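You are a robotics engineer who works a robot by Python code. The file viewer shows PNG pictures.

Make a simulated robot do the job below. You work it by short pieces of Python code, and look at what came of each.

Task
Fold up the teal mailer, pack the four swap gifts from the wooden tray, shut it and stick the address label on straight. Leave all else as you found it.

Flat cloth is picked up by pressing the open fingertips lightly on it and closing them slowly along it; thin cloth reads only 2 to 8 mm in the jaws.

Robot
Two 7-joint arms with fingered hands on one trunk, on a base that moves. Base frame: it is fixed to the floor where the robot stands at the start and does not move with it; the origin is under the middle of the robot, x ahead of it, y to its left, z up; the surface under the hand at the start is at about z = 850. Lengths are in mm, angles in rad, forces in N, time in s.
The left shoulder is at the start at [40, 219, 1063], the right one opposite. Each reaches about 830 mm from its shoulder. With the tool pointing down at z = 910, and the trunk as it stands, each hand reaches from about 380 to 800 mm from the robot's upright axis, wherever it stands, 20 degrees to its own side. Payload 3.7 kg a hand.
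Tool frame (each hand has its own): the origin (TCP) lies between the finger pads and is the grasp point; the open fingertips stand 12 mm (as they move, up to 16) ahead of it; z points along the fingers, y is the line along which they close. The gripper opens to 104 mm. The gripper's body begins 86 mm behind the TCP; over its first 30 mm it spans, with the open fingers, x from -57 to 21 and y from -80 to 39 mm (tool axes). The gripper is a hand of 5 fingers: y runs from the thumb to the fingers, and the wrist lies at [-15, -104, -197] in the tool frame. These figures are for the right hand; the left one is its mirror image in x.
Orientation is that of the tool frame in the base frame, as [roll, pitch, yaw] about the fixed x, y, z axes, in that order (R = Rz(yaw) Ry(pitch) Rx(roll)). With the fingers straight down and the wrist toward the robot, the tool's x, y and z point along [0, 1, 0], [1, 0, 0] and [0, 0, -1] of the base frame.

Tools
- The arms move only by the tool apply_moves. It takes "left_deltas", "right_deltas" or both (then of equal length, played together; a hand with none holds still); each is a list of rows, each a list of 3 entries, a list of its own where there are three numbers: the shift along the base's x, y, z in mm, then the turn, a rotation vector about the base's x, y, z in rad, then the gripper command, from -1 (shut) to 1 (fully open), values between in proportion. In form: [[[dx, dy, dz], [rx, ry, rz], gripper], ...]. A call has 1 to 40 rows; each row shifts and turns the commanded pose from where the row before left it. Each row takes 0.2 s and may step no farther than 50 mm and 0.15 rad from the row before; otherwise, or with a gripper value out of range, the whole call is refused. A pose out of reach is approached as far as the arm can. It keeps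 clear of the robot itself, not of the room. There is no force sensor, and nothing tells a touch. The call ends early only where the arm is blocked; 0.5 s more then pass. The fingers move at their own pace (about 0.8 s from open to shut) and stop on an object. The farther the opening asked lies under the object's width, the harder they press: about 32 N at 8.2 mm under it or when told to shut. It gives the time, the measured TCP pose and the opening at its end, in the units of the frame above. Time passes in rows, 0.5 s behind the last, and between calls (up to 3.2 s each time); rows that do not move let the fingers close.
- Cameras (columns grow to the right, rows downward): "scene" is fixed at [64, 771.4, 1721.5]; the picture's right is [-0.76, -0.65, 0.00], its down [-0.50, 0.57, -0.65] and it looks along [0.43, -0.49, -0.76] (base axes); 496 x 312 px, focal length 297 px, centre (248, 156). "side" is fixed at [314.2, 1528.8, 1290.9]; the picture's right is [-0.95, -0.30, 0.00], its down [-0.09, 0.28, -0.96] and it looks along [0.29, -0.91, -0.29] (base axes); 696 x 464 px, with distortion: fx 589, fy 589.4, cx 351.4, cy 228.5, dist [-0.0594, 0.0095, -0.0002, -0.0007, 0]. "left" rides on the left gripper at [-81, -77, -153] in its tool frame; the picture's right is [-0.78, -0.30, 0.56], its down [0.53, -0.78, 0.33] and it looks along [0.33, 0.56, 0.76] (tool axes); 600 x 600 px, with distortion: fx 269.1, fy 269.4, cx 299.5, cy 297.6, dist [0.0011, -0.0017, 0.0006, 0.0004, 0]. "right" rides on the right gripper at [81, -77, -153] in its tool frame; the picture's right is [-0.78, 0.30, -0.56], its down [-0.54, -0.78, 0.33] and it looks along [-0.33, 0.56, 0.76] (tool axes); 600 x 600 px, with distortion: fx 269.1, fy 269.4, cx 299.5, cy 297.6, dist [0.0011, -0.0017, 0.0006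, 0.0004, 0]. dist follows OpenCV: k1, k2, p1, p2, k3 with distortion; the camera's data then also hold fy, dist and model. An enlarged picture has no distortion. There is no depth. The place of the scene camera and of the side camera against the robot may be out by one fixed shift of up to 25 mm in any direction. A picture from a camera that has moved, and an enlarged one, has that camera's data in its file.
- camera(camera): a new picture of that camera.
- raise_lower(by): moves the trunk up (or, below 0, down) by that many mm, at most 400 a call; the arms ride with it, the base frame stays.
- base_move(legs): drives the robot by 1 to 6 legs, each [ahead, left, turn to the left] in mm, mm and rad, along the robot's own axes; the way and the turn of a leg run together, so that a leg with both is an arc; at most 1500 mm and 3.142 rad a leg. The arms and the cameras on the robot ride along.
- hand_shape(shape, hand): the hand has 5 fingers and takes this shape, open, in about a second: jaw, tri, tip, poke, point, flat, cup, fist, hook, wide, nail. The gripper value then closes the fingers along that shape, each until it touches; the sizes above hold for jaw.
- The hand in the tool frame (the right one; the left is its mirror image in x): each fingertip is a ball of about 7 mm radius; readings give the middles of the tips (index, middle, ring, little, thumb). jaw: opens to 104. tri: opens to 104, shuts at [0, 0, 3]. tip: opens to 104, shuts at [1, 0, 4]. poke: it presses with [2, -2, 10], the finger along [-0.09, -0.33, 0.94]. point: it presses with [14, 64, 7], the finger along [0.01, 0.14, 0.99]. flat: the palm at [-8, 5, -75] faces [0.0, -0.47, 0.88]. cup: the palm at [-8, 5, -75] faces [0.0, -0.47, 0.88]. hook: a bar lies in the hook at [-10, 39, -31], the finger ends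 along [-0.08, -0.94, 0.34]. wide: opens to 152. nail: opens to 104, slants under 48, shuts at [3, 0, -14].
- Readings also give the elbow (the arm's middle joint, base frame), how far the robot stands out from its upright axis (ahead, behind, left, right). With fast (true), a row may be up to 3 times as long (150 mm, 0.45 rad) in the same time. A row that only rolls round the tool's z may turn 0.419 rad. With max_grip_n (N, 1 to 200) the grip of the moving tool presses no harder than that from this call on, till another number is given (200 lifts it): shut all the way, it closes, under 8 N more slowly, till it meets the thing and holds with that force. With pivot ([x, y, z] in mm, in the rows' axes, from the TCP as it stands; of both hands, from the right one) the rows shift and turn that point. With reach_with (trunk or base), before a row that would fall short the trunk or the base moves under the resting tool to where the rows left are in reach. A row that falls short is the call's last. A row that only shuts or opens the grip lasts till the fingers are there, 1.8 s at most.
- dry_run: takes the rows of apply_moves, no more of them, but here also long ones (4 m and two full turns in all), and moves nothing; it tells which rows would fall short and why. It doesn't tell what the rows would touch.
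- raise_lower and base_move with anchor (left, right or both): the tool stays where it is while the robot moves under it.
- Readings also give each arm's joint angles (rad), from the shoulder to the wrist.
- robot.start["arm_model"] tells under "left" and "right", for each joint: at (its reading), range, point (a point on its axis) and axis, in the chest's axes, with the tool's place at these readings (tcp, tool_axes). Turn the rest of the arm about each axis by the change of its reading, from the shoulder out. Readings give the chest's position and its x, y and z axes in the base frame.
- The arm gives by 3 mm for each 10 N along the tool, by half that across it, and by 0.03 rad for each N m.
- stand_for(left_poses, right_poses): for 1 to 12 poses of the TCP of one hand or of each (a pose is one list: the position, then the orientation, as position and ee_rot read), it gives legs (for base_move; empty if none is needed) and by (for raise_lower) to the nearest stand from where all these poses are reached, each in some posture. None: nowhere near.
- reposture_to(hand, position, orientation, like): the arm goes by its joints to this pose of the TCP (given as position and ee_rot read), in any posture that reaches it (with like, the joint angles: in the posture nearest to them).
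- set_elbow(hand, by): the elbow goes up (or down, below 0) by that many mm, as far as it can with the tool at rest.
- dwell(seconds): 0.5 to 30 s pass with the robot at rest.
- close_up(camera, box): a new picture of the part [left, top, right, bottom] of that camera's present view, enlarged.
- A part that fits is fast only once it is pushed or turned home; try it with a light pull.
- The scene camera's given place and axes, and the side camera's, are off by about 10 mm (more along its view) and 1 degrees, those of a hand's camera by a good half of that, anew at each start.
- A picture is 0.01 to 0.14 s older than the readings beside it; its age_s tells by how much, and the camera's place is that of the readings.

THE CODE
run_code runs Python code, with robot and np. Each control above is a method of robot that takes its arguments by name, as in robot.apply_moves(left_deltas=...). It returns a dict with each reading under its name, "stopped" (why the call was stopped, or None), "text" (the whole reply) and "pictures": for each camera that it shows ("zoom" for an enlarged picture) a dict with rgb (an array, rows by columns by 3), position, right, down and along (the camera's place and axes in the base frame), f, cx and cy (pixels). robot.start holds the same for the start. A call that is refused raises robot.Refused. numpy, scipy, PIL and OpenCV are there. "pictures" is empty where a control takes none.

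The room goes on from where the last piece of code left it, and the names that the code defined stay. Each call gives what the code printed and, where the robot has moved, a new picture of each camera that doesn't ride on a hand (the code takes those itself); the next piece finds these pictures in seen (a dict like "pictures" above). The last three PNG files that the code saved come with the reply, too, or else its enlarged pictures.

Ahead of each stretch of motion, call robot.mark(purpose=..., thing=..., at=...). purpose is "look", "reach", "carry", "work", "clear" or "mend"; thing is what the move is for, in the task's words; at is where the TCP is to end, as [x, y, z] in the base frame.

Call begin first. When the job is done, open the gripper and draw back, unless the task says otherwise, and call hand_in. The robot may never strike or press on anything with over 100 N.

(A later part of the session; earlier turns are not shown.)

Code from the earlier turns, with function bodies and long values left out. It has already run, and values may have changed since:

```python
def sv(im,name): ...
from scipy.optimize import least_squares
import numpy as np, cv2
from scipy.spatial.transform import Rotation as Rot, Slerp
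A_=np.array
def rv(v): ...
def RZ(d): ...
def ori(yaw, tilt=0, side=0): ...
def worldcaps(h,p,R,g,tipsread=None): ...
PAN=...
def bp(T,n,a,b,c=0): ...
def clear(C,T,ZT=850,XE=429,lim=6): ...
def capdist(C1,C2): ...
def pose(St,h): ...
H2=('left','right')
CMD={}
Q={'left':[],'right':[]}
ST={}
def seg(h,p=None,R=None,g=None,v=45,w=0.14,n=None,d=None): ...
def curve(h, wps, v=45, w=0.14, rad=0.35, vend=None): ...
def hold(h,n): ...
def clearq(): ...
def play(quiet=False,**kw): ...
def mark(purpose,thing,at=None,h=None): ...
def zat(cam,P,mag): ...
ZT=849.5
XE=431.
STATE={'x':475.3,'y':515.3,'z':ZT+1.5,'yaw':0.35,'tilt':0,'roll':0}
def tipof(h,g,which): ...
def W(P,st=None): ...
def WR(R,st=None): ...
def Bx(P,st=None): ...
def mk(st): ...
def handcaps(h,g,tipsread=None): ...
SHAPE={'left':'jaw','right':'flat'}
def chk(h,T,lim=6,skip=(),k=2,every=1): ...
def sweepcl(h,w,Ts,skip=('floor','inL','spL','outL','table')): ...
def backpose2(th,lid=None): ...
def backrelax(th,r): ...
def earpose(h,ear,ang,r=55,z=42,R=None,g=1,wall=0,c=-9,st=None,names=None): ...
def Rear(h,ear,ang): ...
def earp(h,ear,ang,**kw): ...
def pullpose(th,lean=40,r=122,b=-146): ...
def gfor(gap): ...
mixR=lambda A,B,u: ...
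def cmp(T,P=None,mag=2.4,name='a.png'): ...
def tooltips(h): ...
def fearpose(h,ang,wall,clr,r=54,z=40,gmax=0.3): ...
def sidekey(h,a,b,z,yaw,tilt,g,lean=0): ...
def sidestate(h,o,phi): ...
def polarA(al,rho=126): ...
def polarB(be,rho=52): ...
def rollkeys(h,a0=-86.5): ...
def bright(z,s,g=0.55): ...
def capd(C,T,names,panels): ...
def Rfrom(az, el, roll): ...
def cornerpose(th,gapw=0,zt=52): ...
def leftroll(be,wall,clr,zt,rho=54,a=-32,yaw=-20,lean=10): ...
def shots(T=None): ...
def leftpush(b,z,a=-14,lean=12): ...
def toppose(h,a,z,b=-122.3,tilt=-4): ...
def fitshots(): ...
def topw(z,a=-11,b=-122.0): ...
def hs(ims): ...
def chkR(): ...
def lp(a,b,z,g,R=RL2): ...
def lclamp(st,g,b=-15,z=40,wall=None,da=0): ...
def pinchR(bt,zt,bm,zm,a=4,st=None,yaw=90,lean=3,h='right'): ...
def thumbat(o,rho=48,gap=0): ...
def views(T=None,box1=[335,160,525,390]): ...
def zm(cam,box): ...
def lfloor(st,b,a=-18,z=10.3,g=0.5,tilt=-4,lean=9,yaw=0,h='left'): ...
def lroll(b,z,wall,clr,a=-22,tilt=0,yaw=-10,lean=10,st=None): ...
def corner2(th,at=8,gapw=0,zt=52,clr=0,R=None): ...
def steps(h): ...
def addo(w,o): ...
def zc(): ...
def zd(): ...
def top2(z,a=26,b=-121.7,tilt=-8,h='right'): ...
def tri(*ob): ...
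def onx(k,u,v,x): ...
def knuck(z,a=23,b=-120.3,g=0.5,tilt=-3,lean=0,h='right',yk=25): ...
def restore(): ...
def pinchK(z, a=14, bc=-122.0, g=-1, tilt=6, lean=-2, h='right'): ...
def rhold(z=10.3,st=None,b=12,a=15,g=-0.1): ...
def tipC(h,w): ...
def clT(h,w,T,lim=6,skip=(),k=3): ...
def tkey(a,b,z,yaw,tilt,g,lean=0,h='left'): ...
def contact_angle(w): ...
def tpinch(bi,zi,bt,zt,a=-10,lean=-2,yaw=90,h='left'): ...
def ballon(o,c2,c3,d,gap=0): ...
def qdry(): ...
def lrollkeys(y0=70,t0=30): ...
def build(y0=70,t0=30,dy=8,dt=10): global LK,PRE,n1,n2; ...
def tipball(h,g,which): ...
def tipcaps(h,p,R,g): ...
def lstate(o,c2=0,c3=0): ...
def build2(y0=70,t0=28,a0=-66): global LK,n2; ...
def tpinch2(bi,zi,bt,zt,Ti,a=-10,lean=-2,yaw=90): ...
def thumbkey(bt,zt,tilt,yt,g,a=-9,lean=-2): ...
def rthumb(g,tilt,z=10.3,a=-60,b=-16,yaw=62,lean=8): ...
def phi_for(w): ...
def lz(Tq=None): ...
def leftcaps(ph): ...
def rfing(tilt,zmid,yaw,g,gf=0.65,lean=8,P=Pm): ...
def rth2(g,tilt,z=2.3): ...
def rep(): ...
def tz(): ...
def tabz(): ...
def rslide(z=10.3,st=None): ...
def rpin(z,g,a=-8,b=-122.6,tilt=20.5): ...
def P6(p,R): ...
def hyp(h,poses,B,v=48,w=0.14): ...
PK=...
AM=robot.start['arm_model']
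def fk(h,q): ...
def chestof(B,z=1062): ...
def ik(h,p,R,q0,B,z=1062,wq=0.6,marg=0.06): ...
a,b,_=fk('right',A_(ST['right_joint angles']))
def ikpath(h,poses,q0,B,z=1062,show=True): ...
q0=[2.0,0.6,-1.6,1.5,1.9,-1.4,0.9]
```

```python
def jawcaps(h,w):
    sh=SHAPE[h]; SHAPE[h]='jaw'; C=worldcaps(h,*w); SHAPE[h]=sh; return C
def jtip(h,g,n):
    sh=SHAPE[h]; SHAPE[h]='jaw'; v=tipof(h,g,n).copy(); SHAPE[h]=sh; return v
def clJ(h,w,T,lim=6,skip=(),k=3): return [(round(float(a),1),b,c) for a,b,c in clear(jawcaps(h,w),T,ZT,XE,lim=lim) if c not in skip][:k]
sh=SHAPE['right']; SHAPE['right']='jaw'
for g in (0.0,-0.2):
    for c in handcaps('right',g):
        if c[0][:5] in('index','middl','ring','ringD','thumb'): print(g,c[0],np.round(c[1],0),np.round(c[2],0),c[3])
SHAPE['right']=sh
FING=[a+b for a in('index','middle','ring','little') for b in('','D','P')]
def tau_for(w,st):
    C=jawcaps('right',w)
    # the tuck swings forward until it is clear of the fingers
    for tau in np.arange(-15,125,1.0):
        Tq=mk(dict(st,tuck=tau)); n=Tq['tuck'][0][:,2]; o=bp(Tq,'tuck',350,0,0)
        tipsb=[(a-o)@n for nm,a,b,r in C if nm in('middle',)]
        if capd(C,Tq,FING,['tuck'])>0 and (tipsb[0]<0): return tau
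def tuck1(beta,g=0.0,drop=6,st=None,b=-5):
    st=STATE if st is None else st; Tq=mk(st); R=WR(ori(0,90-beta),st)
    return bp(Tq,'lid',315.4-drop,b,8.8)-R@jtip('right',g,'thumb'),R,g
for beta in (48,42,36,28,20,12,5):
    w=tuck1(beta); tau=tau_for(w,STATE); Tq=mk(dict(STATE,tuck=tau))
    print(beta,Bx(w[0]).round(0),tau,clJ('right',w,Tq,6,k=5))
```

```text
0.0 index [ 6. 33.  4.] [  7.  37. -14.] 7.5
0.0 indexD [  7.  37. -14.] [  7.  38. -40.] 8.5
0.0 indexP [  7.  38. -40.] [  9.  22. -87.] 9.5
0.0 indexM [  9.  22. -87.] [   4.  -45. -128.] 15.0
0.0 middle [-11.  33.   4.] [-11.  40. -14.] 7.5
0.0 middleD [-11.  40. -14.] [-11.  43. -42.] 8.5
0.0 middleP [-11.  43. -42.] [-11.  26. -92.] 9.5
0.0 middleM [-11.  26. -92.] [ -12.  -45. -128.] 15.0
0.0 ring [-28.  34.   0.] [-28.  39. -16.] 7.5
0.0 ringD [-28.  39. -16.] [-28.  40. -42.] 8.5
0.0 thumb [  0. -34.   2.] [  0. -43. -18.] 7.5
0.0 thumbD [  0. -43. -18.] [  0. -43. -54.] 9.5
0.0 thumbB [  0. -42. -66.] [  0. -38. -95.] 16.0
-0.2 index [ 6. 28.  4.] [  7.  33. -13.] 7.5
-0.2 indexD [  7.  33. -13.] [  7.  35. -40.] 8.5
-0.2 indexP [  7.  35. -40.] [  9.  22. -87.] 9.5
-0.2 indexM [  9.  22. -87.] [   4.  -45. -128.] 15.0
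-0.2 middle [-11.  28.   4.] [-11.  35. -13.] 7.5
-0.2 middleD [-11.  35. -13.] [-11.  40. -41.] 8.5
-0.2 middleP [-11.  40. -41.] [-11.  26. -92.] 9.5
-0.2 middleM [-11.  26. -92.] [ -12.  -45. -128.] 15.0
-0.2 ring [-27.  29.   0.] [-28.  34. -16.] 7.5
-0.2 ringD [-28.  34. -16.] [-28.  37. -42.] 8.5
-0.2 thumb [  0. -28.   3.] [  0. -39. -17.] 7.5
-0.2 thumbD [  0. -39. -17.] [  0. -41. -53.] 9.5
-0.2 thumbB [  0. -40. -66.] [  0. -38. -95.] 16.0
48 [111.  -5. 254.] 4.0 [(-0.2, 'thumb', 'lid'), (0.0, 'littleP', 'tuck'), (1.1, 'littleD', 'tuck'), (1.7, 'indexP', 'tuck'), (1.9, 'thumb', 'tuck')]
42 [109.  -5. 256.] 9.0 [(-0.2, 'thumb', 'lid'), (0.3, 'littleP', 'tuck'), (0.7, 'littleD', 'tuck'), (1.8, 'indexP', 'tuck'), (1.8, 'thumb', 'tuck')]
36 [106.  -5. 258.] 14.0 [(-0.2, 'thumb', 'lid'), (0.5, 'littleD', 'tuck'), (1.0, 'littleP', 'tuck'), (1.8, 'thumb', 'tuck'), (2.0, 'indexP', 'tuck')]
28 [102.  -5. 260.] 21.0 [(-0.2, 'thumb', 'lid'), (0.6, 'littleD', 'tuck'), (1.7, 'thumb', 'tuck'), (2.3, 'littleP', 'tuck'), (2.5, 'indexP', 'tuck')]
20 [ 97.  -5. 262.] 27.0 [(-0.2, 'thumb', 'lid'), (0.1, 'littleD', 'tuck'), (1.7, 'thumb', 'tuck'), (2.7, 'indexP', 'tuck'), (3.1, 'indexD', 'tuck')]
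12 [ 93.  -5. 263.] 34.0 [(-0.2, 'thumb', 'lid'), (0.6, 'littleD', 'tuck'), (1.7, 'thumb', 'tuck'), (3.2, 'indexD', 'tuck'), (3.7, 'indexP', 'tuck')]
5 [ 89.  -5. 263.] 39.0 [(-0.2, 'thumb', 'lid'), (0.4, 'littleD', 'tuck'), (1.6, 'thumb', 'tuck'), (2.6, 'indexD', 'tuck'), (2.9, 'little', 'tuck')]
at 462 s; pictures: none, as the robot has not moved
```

```python
import inspect
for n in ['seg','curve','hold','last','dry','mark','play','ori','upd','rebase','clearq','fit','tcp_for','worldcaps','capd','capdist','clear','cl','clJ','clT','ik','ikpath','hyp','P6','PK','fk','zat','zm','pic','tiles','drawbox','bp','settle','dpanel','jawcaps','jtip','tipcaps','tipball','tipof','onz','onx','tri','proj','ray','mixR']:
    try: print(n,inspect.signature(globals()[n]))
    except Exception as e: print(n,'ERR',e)
print(PAN)
views(mk(STATE),[290,150,480,330])
z=zm('scene',[100,60,400,250]); sv(bright(z,2.0,0.8),'c.png')
```

```text
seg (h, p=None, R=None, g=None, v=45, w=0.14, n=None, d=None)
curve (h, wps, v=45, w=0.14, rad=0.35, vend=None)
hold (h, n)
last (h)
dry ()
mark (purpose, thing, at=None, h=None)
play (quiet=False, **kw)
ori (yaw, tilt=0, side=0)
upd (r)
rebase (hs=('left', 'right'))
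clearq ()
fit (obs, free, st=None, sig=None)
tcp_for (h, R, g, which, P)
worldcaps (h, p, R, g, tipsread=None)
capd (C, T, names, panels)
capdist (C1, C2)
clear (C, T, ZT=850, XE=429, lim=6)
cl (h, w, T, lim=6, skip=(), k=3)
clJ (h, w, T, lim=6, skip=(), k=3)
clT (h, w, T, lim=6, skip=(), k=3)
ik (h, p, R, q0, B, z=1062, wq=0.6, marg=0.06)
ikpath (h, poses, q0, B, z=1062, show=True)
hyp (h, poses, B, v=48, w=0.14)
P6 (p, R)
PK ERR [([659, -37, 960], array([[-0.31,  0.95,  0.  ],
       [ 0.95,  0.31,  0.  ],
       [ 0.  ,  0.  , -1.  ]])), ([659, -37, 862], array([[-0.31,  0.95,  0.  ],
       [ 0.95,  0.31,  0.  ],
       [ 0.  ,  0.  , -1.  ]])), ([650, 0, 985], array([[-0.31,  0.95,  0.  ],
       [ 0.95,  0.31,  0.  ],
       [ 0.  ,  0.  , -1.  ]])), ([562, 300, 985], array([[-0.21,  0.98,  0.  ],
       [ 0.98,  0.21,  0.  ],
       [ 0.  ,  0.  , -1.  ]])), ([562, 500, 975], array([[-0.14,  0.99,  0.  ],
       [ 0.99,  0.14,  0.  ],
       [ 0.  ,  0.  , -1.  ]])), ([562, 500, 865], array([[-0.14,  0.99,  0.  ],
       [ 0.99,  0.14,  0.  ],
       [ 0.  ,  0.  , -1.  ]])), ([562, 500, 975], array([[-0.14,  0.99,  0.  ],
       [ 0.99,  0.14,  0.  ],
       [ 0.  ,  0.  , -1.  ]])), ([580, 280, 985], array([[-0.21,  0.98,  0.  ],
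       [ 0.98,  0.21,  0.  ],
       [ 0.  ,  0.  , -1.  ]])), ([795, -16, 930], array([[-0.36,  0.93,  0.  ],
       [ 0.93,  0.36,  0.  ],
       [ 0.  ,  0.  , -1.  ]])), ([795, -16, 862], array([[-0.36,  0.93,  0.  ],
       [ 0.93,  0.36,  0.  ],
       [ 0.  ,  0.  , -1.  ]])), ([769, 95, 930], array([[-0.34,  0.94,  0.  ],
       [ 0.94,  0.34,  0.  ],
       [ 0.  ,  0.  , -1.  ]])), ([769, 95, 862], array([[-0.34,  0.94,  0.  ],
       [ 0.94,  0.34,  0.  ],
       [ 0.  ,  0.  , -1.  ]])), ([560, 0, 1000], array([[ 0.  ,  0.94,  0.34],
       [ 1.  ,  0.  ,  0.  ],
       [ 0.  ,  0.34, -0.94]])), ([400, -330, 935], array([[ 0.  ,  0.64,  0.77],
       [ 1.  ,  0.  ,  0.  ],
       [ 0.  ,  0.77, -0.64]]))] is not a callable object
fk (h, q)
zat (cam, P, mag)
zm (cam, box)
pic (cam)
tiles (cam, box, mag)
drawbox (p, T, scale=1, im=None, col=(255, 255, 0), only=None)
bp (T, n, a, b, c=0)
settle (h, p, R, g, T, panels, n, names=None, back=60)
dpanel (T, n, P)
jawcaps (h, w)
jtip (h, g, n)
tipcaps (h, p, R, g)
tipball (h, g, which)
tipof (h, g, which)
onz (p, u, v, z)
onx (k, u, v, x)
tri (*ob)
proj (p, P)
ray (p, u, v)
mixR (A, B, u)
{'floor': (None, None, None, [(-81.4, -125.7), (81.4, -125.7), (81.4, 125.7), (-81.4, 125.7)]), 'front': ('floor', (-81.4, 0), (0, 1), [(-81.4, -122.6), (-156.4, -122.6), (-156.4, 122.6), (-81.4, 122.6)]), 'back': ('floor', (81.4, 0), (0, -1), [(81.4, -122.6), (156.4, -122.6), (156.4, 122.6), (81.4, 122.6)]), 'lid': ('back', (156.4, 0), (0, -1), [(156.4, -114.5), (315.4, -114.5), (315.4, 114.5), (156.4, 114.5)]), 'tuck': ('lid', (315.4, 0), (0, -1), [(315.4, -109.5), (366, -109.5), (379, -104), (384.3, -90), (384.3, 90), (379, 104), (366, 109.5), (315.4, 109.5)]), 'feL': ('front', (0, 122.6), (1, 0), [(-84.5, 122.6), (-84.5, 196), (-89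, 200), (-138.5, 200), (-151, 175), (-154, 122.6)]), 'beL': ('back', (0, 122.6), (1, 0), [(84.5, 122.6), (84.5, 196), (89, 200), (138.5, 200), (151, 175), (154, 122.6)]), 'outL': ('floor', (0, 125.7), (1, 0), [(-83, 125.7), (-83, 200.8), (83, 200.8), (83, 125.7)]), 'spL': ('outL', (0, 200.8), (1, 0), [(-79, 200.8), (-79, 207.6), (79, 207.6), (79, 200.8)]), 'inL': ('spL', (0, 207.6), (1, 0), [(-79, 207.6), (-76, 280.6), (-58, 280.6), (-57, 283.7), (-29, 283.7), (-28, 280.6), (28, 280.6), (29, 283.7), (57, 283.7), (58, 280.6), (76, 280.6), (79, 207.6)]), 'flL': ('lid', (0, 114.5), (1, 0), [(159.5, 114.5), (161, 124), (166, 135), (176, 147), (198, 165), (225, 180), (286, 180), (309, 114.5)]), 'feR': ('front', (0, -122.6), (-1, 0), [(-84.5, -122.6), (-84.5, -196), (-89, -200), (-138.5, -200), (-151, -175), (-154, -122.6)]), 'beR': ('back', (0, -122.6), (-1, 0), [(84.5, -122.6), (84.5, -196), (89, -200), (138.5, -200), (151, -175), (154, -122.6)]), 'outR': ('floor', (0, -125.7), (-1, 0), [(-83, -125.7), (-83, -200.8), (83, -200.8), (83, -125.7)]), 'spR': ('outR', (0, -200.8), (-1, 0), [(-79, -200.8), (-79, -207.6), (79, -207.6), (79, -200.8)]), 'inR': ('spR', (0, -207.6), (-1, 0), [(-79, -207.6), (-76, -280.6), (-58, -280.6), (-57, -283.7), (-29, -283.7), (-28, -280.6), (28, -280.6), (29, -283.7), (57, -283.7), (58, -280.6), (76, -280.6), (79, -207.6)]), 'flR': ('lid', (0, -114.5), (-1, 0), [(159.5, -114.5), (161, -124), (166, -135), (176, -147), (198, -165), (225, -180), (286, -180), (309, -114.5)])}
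at 462 s; pictures: a.png, b.png, c.png
```

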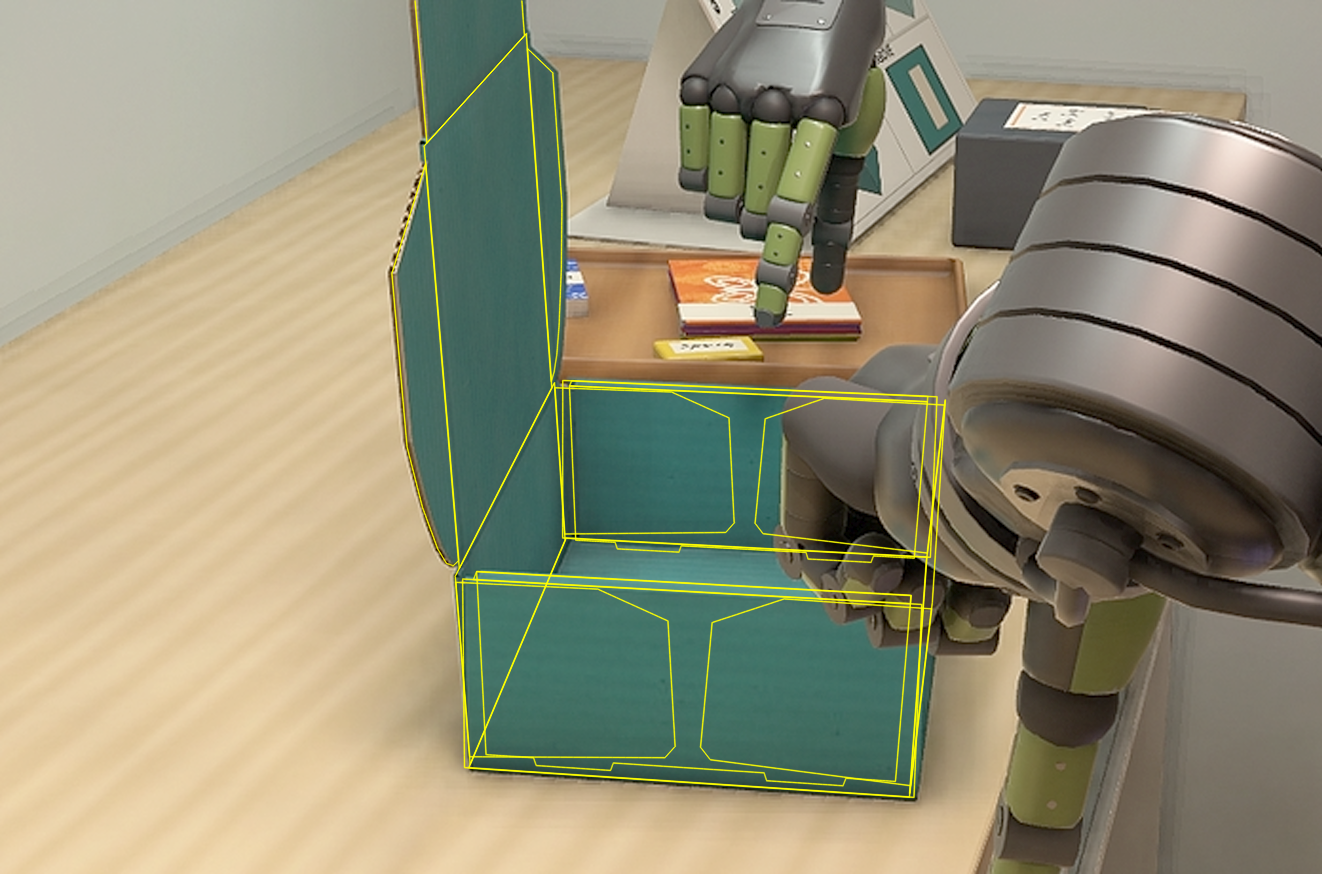

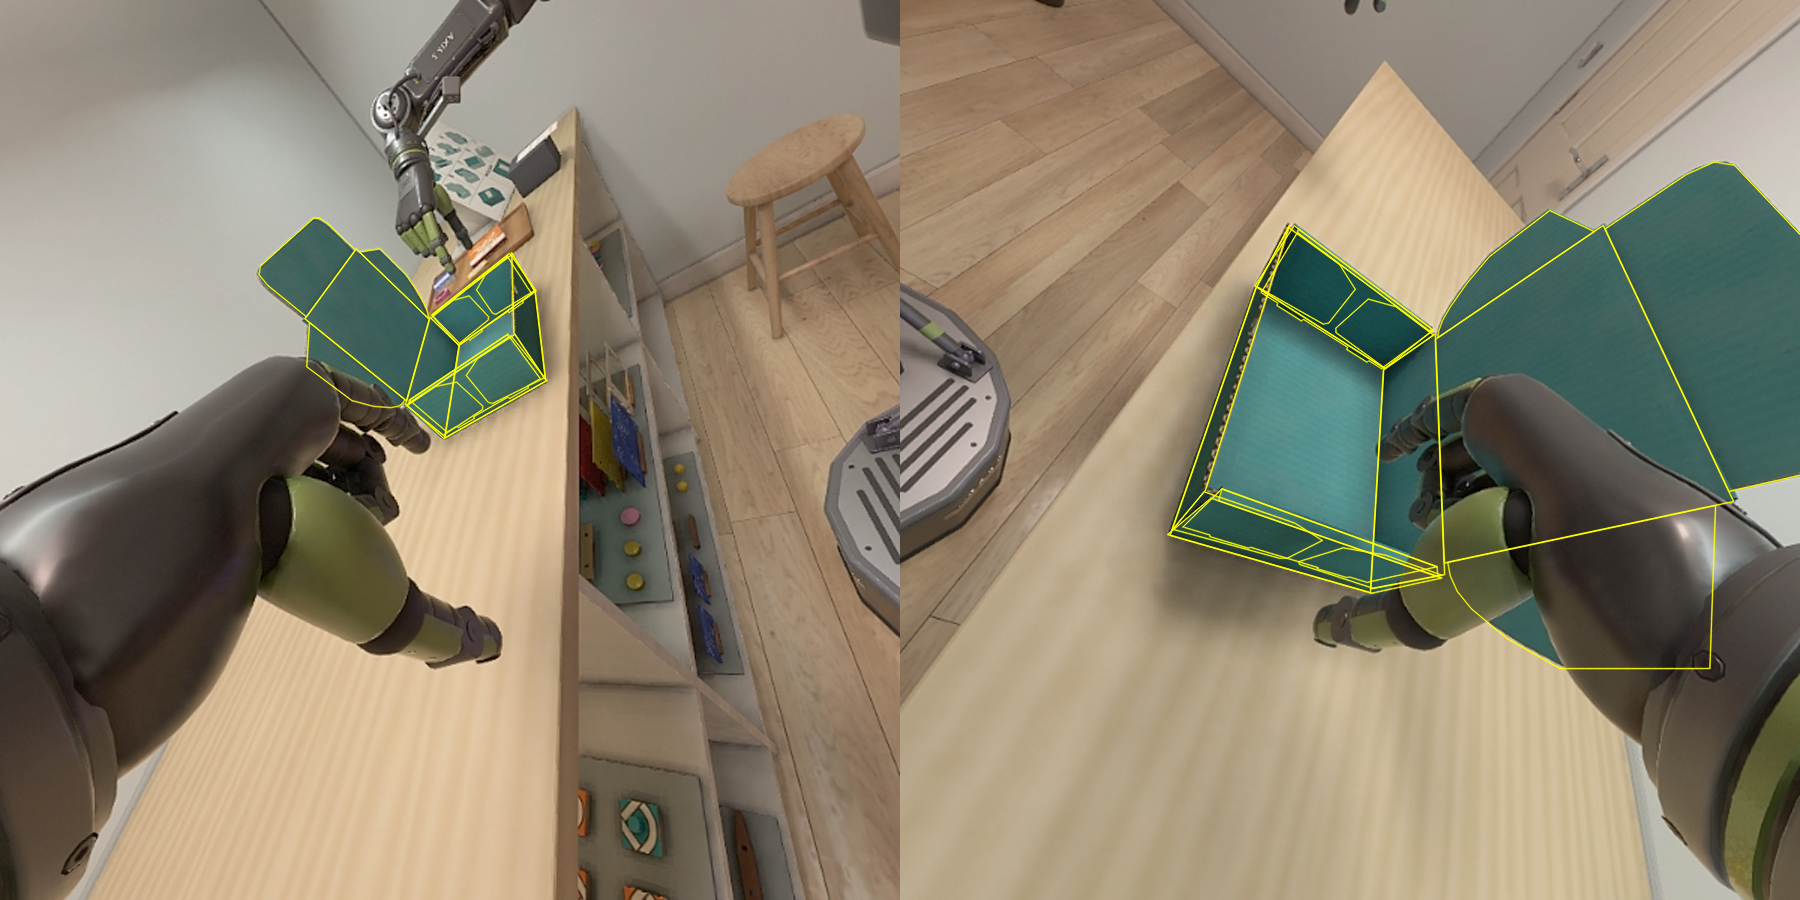

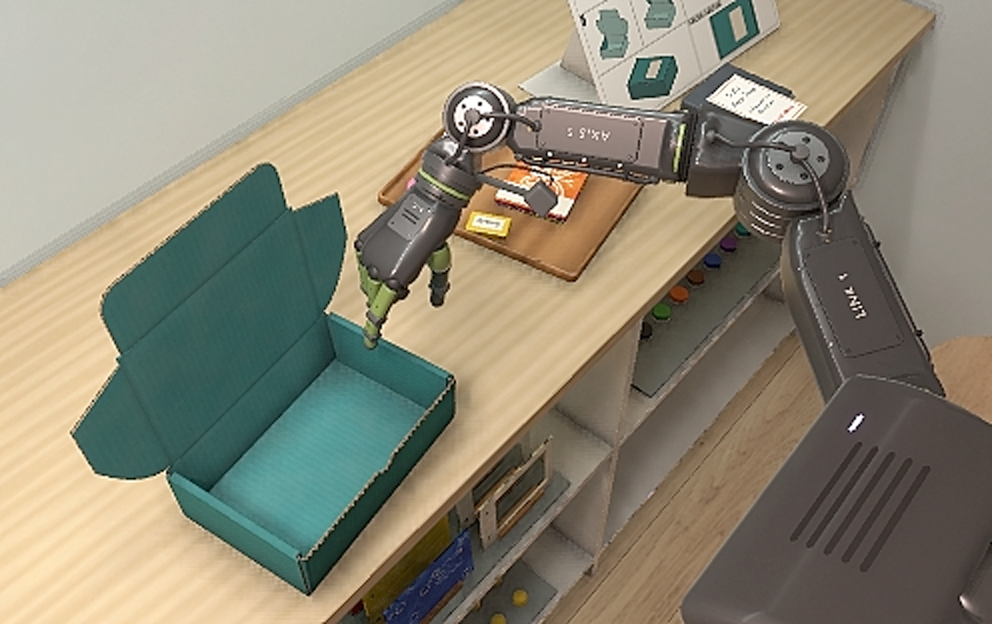

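```python
z1=zat('right',W([0,117,3]),6); z2=zat('left',W([0,-117,3]),6); z3=zat('side',W([0,-117,3]),6)
sv(hs([bright(z1,1.5,0.55),bright(z2,1.5,0.55)]),'a.png'); sv(bright(z3,2,0.6),'b.png')
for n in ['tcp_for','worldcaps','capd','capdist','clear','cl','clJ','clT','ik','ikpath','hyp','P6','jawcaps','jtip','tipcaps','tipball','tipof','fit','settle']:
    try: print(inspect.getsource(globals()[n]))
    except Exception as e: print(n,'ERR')
```

```text
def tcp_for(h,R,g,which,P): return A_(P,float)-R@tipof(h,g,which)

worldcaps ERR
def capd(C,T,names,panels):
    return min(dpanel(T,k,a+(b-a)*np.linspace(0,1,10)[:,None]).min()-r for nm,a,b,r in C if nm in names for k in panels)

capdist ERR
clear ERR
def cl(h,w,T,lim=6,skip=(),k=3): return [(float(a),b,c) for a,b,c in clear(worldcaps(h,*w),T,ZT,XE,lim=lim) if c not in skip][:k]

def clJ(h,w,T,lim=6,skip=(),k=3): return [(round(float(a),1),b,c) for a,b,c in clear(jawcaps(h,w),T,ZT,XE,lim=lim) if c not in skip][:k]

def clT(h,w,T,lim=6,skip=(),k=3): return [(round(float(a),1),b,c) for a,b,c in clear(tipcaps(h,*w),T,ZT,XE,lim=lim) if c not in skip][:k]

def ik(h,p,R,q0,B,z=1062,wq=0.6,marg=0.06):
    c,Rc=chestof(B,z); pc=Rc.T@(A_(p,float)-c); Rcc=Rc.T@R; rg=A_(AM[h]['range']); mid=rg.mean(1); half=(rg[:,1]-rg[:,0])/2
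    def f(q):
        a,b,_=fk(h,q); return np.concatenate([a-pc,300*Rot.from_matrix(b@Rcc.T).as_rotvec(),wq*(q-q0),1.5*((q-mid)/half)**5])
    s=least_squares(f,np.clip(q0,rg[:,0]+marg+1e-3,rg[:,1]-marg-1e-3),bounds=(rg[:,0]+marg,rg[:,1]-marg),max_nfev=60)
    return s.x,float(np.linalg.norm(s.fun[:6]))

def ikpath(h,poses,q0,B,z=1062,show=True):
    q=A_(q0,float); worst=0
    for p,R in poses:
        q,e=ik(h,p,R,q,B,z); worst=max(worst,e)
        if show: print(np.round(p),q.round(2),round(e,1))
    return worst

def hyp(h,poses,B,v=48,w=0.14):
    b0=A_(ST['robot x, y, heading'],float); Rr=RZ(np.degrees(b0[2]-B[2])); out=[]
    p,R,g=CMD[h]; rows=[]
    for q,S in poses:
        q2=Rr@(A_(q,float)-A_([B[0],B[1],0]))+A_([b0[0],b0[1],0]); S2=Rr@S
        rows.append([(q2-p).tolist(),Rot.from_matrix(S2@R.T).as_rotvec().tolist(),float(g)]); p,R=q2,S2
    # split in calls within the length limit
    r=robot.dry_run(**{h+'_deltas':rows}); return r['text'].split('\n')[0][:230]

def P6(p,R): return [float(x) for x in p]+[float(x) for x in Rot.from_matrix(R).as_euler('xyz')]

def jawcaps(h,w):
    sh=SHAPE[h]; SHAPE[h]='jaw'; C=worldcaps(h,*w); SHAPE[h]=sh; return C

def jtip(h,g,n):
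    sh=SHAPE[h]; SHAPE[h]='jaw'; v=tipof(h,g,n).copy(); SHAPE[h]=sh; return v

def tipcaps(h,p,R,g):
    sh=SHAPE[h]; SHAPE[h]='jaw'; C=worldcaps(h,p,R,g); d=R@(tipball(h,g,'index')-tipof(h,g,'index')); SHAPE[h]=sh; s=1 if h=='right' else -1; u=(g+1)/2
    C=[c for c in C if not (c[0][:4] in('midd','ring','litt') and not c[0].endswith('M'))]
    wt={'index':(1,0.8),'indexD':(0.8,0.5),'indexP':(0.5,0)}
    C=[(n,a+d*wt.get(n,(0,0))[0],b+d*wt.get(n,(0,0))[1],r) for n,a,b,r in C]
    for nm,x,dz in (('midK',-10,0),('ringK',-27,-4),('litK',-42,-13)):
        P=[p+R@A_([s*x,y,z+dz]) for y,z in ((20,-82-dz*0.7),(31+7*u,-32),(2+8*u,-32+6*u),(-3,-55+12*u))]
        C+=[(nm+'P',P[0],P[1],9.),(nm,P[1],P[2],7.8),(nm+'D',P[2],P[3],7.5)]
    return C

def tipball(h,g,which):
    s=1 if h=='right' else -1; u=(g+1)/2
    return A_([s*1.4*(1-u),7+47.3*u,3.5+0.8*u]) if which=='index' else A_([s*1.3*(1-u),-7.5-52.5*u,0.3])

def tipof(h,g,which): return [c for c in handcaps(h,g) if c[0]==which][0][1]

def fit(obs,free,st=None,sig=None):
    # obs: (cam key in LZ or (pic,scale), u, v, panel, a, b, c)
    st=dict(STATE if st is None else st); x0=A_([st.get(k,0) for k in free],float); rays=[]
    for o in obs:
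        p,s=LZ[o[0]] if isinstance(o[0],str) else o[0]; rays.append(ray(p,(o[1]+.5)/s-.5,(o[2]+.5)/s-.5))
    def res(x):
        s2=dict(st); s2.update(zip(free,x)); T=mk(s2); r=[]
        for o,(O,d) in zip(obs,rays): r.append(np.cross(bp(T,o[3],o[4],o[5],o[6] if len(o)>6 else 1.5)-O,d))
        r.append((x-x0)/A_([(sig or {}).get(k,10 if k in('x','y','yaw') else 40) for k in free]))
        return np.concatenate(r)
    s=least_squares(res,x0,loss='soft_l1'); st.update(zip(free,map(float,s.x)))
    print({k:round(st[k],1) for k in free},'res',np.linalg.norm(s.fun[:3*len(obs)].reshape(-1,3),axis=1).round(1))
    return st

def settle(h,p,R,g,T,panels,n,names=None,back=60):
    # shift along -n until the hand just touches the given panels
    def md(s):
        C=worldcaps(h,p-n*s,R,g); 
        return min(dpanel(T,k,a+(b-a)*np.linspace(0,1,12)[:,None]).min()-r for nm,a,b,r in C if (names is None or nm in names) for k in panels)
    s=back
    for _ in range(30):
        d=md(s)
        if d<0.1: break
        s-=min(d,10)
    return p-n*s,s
at 462 s; pictures: a.png, b.png
```

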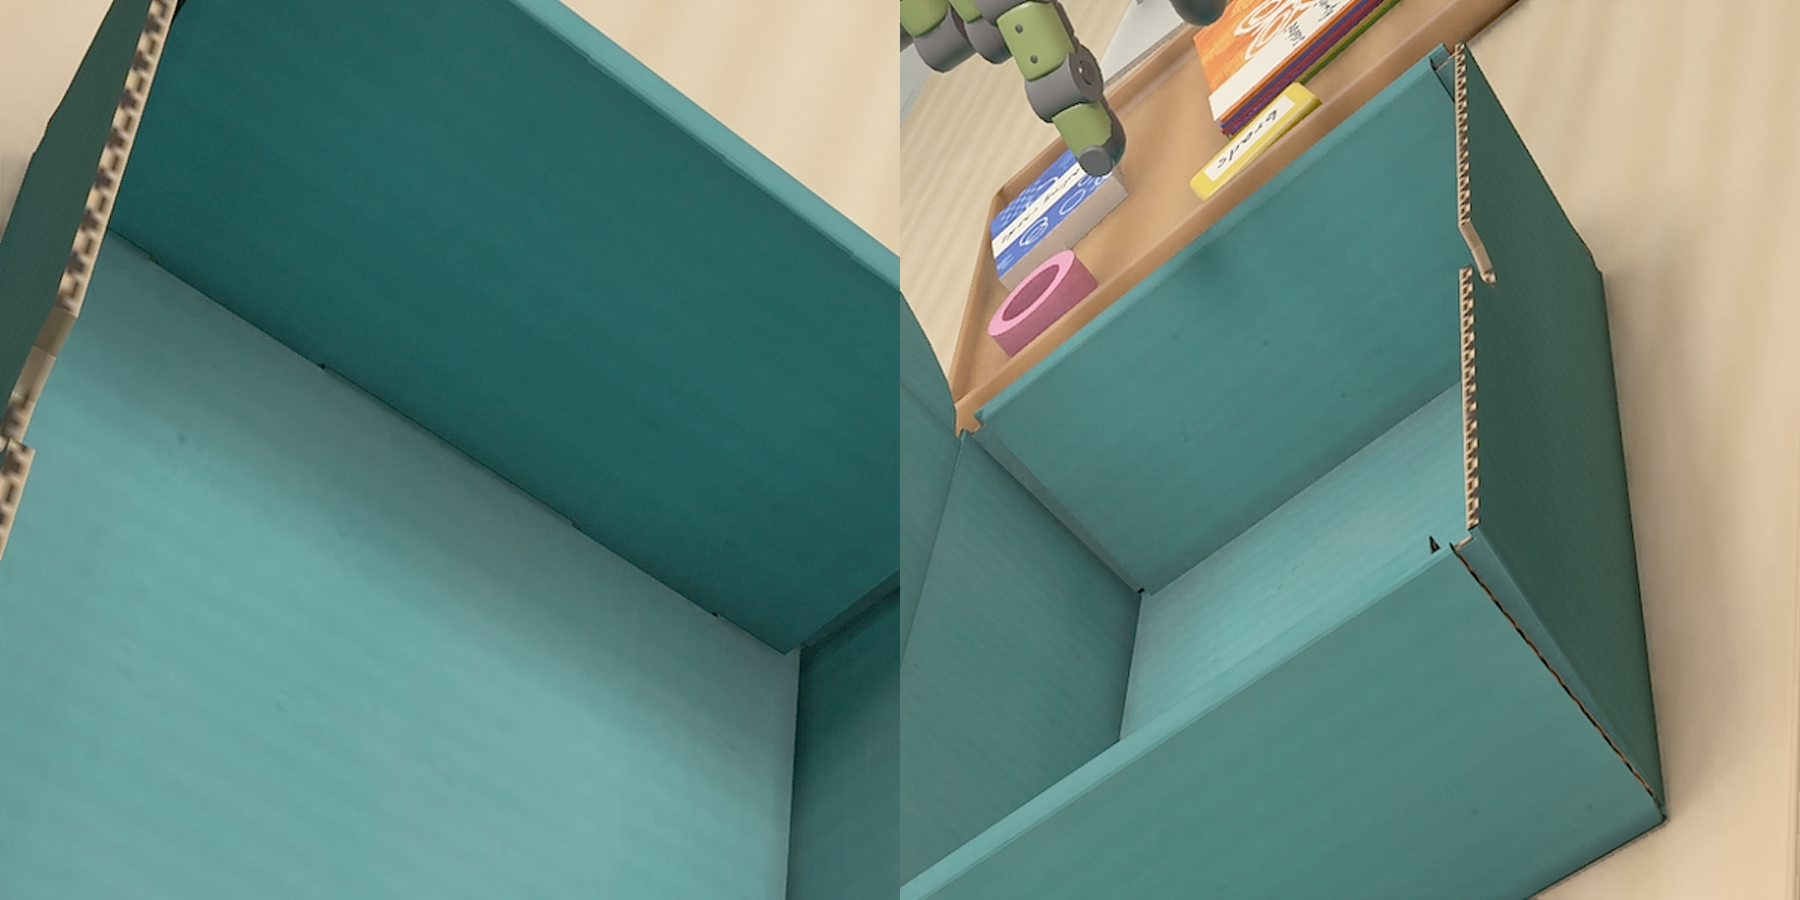

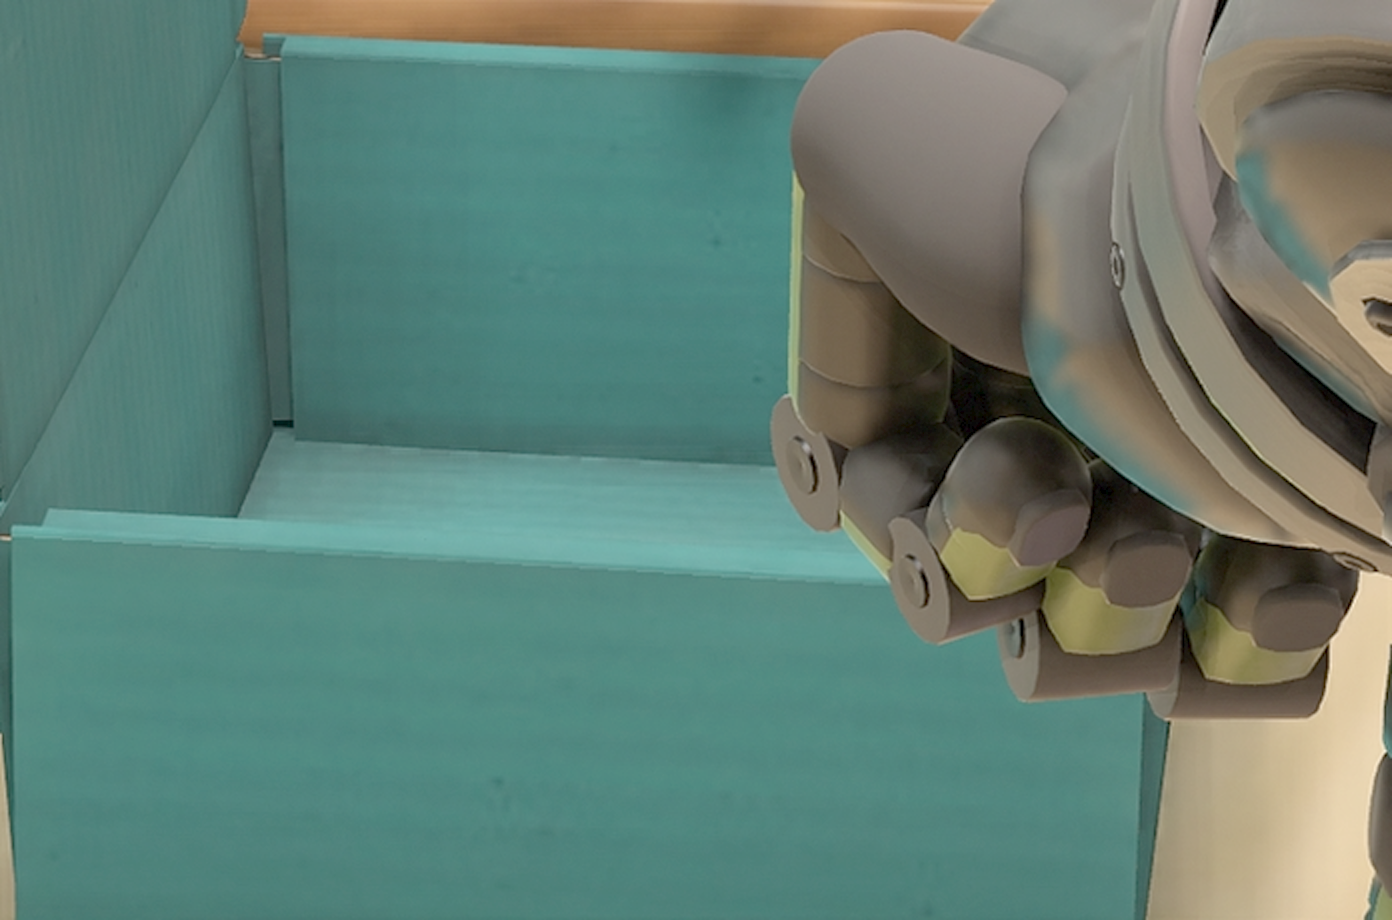

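```python
T=mk(STATE)
def lpin(z,g,a=-8,b=124,tilt=10): return W([a,b,z]),WR(ori(-90,tilt,2)),float(g)
for z,g in ((125,0.3),(95,0.0),(75,-0.2),(60,-0.4),(56,-0.6),(51,-0.6),(51,-0.8)):
    print(z,g,clT('left',lpin(z,g),T,lim=8,k=5))
clearq()
curve('left',[lpin(128,0.2),lpin(92,-0.1),lpin(62,-0.3)],v=40,vend=12)
print(len(Q['left']),steps('left'),qdry())
for w in Q['left']: print(Bx(w[0]).round(0),round(w[2],2),clT('left',w,T,lim=10,k=2), round(capdist(tipcaps('left',*w),tipcaps('right',*CMD['right']))[0] if isinstance(capdist(tipcaps('left',*w),tipcaps('right',*CMD['right'])),tuple) else capdist(tipcaps('left',*w),tipcaps('right',*CMD['right']))))
```

```text
125 0.3 []
95 0.0 []
75 -0.2 []
60 -0.4 [(4.8, 'midK', 'spL'), (5.1, 'midKD', 'spL'), (6.4, 'midK', 'outL'), (6.5, 'midK', 'inL'), (6.7, 'midKD', 'outL')]
56 -0.6 [(1.4, 'midK', 'spL'), (1.7, 'midKD', 'spL'), (2.8, 'index', 'inL'), (2.9, 'midK', 'outL'), (3.2, 'midK', 'inL')]
51 -0.6 [(-3.6, 'midK', 'spL'), (-3.3, 'midKD', 'spL'), (-2.1, 'midK', 'outL'), (-1.8, 'midKD', 'outL'), (-1.6, 'midK', 'inL')]
51 -0.8 [(-3.1, 'midK', 'spL'), (-2.8, 'midKD', 'spL'), (-1.9, 'index', 'inL'), (-1.7, 'midK', 'outL'), (-1.4, 'midKD', 'outL')]
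11 (np.float64(38.45700173116288), np.float64(0.03435601502465796)) every row is in reach
[-91. 398. 157.] 0.55 [] 432
[-80. 361. 153.] 0.51 [] 394
[-69. 325. 149.] 0.46 [] 357
[-58. 288. 145.] 0.41 [] 320
[-47. 252. 141.] 0.36 [] 284
[-35. 215. 138.] 0.32 [] 247
[-24. 178. 134.] 0.27 [] 211
[-13. 142. 130.] 0.22 [] 174
[ -8. 124. 104.] 0.0 [] 160
[ -8. 124.  77.] -0.2 [] 165
[ -8. 124.  62.] -0.3 [(6.5, 'midK', 'spL'), (6.8, 'midKD', 'spL')] 167
at 462 s; pictures: scene, side
```

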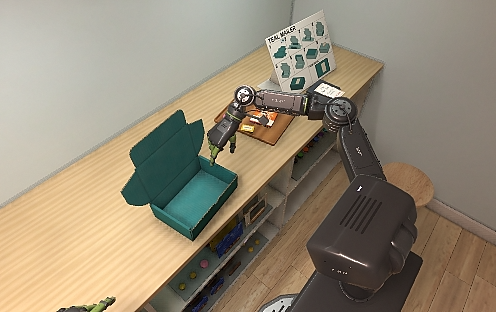

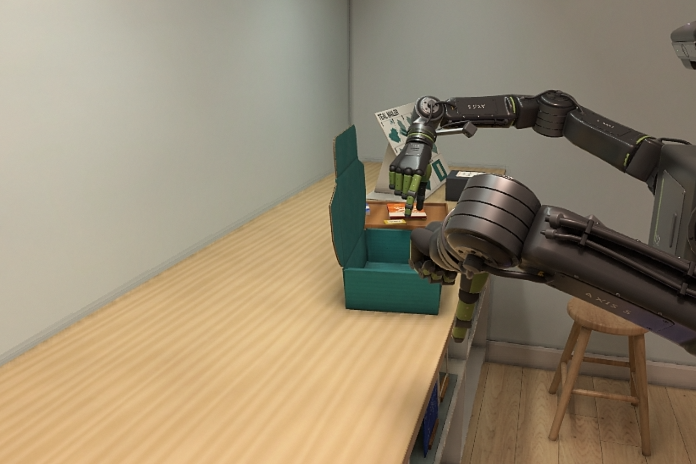

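```python
mark('reach','left side wall of the teal mailer',h='left')
play(max_grip_n=3)
rep()
views(mk(STATE),[290,150,480,330])
```

```text
l at [536. 593. 913.] off [-0.6 -2.6  1.5] [-0.1 -0.4 -0.1] w 36.5 q [ 1.41  0.67 -1.23  1.46  1.93 -1.13 -0.77] elb [295.4, 908.2, 1029.2]
r at [559.8 339.1 970.7] off [ 1.1 -4.5 -0.8] [-0.1  0.2 -0. ] w 85.2 q [ 1.97  0.68 -1.99  1.2  -0.55  1.18  1.94] elb [286.3, 103.8, 1160.1]
t 465.6 stopped None chest [4.1, 503.7, 1064.4]
[-0.2, 25.1, 3.9] [-0.3, -26.4, 2.5] [[-9.1, 96.1, 64.1], [-9.1, 147.1, 56.4]] TCP [ -9.  121.5  63.5]
[[-0.1, 49.1, 4.2], [-8.7, -3.8, -47.3], [-25.3, -7.0, -54.8], [-35.4, -8.4, -62.0], [-1.0, -49.7, 2.7]]
[[-10.9, -85.0, 122.1], [-15.8, -143.2, 168.1], [-0.6, -150.4, 175.7], [8.7, -154.5, 183.1], [-29.9, -181.6, 113.4]]
at 466 s; pictures: scene, side, a.png, b.png
```

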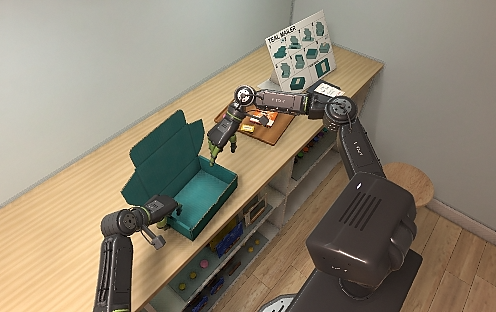

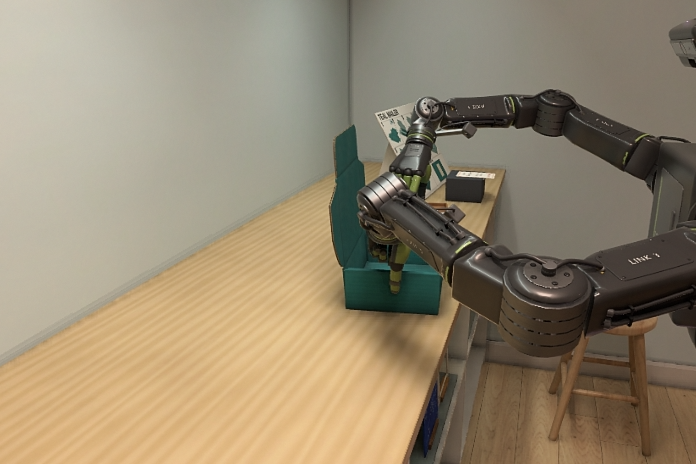

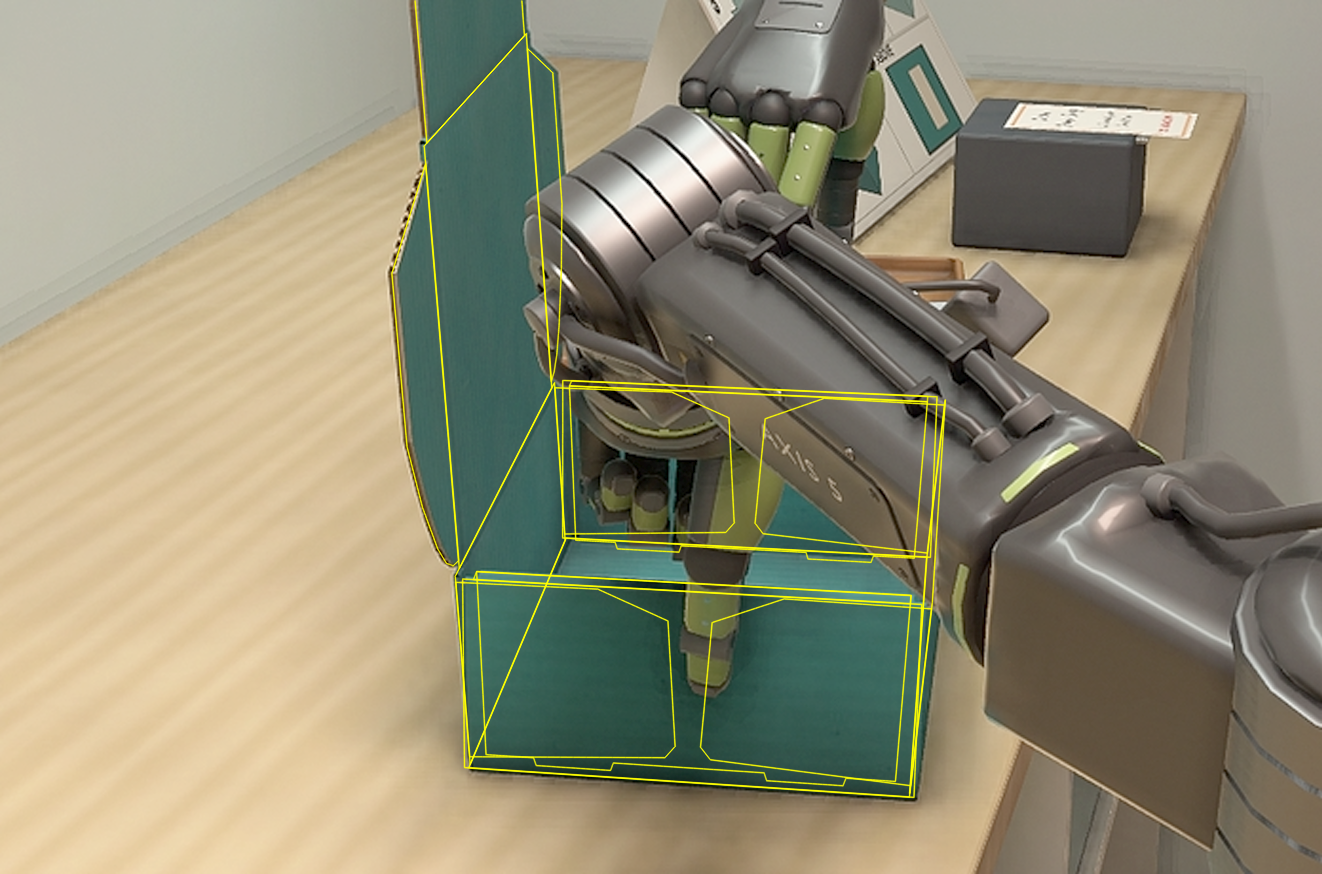

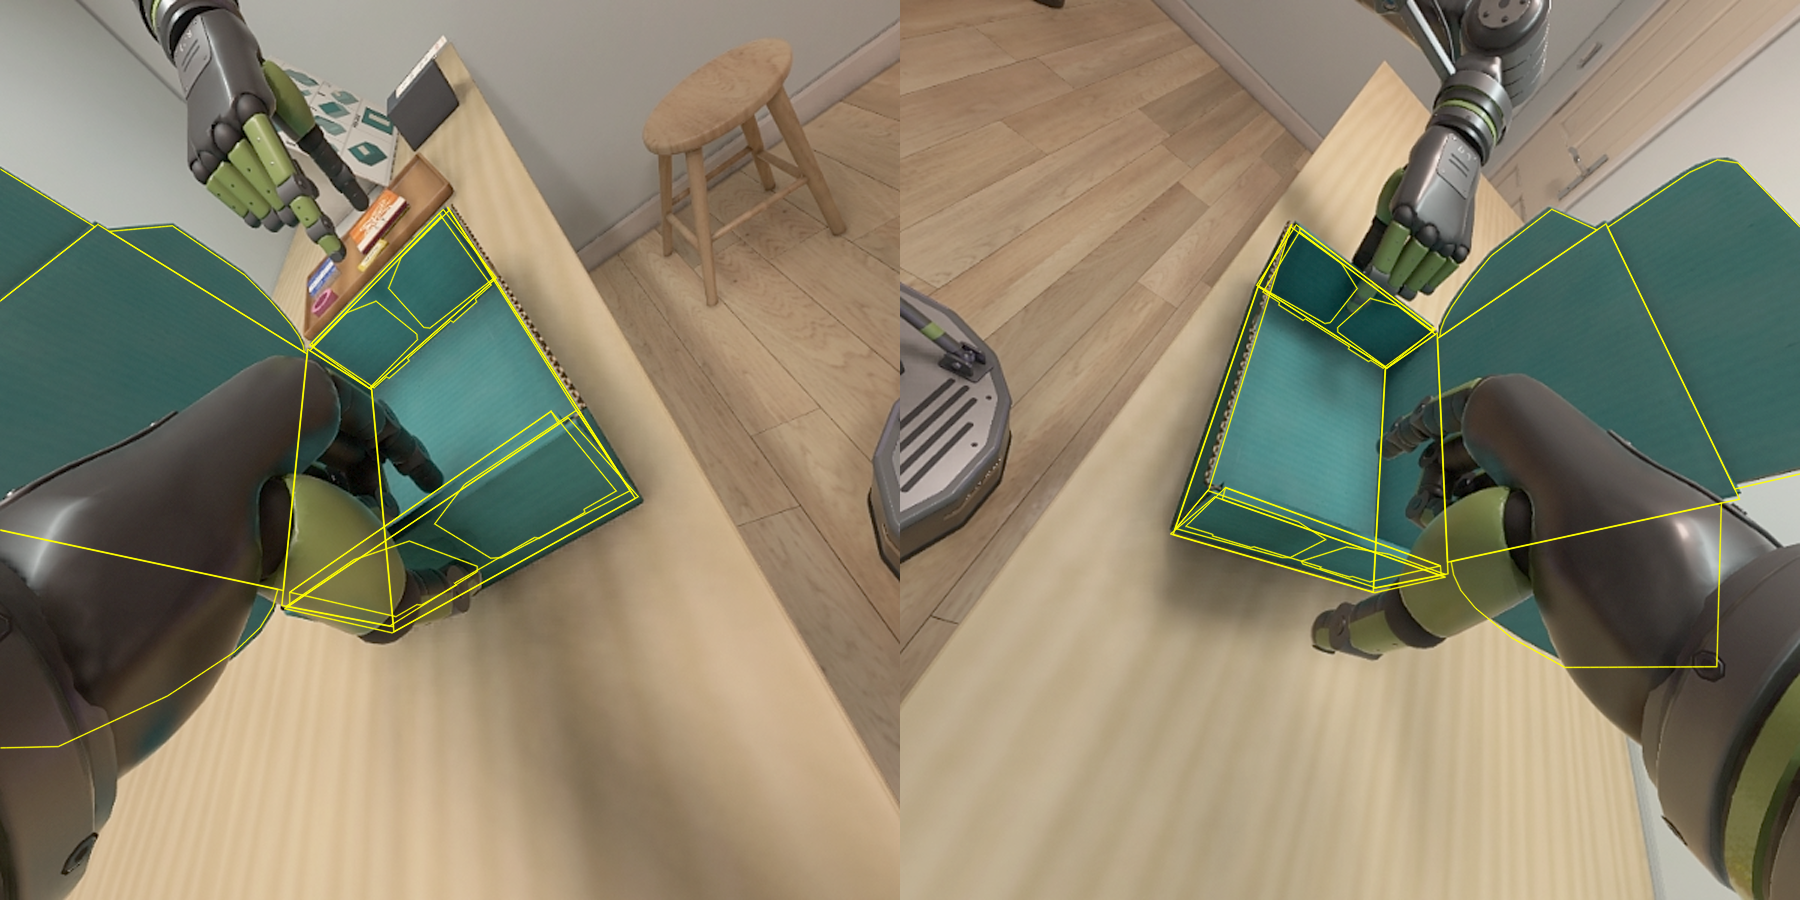

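```python
mark('work','left side wall of the teal mailer',at=W([-8,124,50]).tolist())
clearq(); seg('left',*lpin(54,-0.6,b=126),n=2); seg('left',*lpin(52,-1,b=126),n=2); hold('left',2)
seg('left',*lpin(34,-1,b=126),n=4)
print(steps('left'),qdry()); play(max_grip_n=3); rep()
z1=zat('right',W([0,117,3]),6); z2=zat('left',W([-20,122,70]),3); z3=zat('right',W([0,122,70]),6)
sv(hs([bright(z1,1.5,0.55),bright(z3,1.5,0.55)]),'a.png'); sv(bright(z2,1.5,0.6),'b.png')
```

```text
(np.float64(4.5), np.float64(0.0)) every row is in reach
l at [537.5 594.7 897.7] off [ 1.2 -2.9 14.2] [-0.1 -0.9 -0. ] w 7.1 q [ 1.42  0.68 -1.28  1.45  1.95 -1.09 -0.8 ] elb [295.3, 908.5, 1030.3]
r at [559.4 340.3 971.2] off [ 0.7 -3.3 -0.3] [-0.1  0.2 -0. ] w 85.2 q [ 1.98  0.67 -1.99  1.18 -0.55  1.19  1.94] elb [287.2, 104.6, 1155.8]
t 467.8 stopped None chest [3.5, 503.3, 1060.1]
[-1.0, 6.9, 4.5] [0.5, -14.3, 3.1] [[-8.1, 115.4, 45.0], [-6.6, 136.5, 42.6]] TCP [ -7.3 123.   48.2]
[[-0.1, 49.1, 4.2], [-8.7, -3.8, -47.3], [-25.3, -7.0, -54.8], [-35.4, -8.4, -62.0], [-1.0, -49.7, 2.7]]
[[-11.1, -83.7, 122.6], [-16.0, -141.9, 168.6], [-0.8, -149.2, 176.2], [8.5, -153.3, 183.6], [-30.2, -180.3, 113.9]]
at 468 s; pictures: scene, side, a.png, b.png
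```

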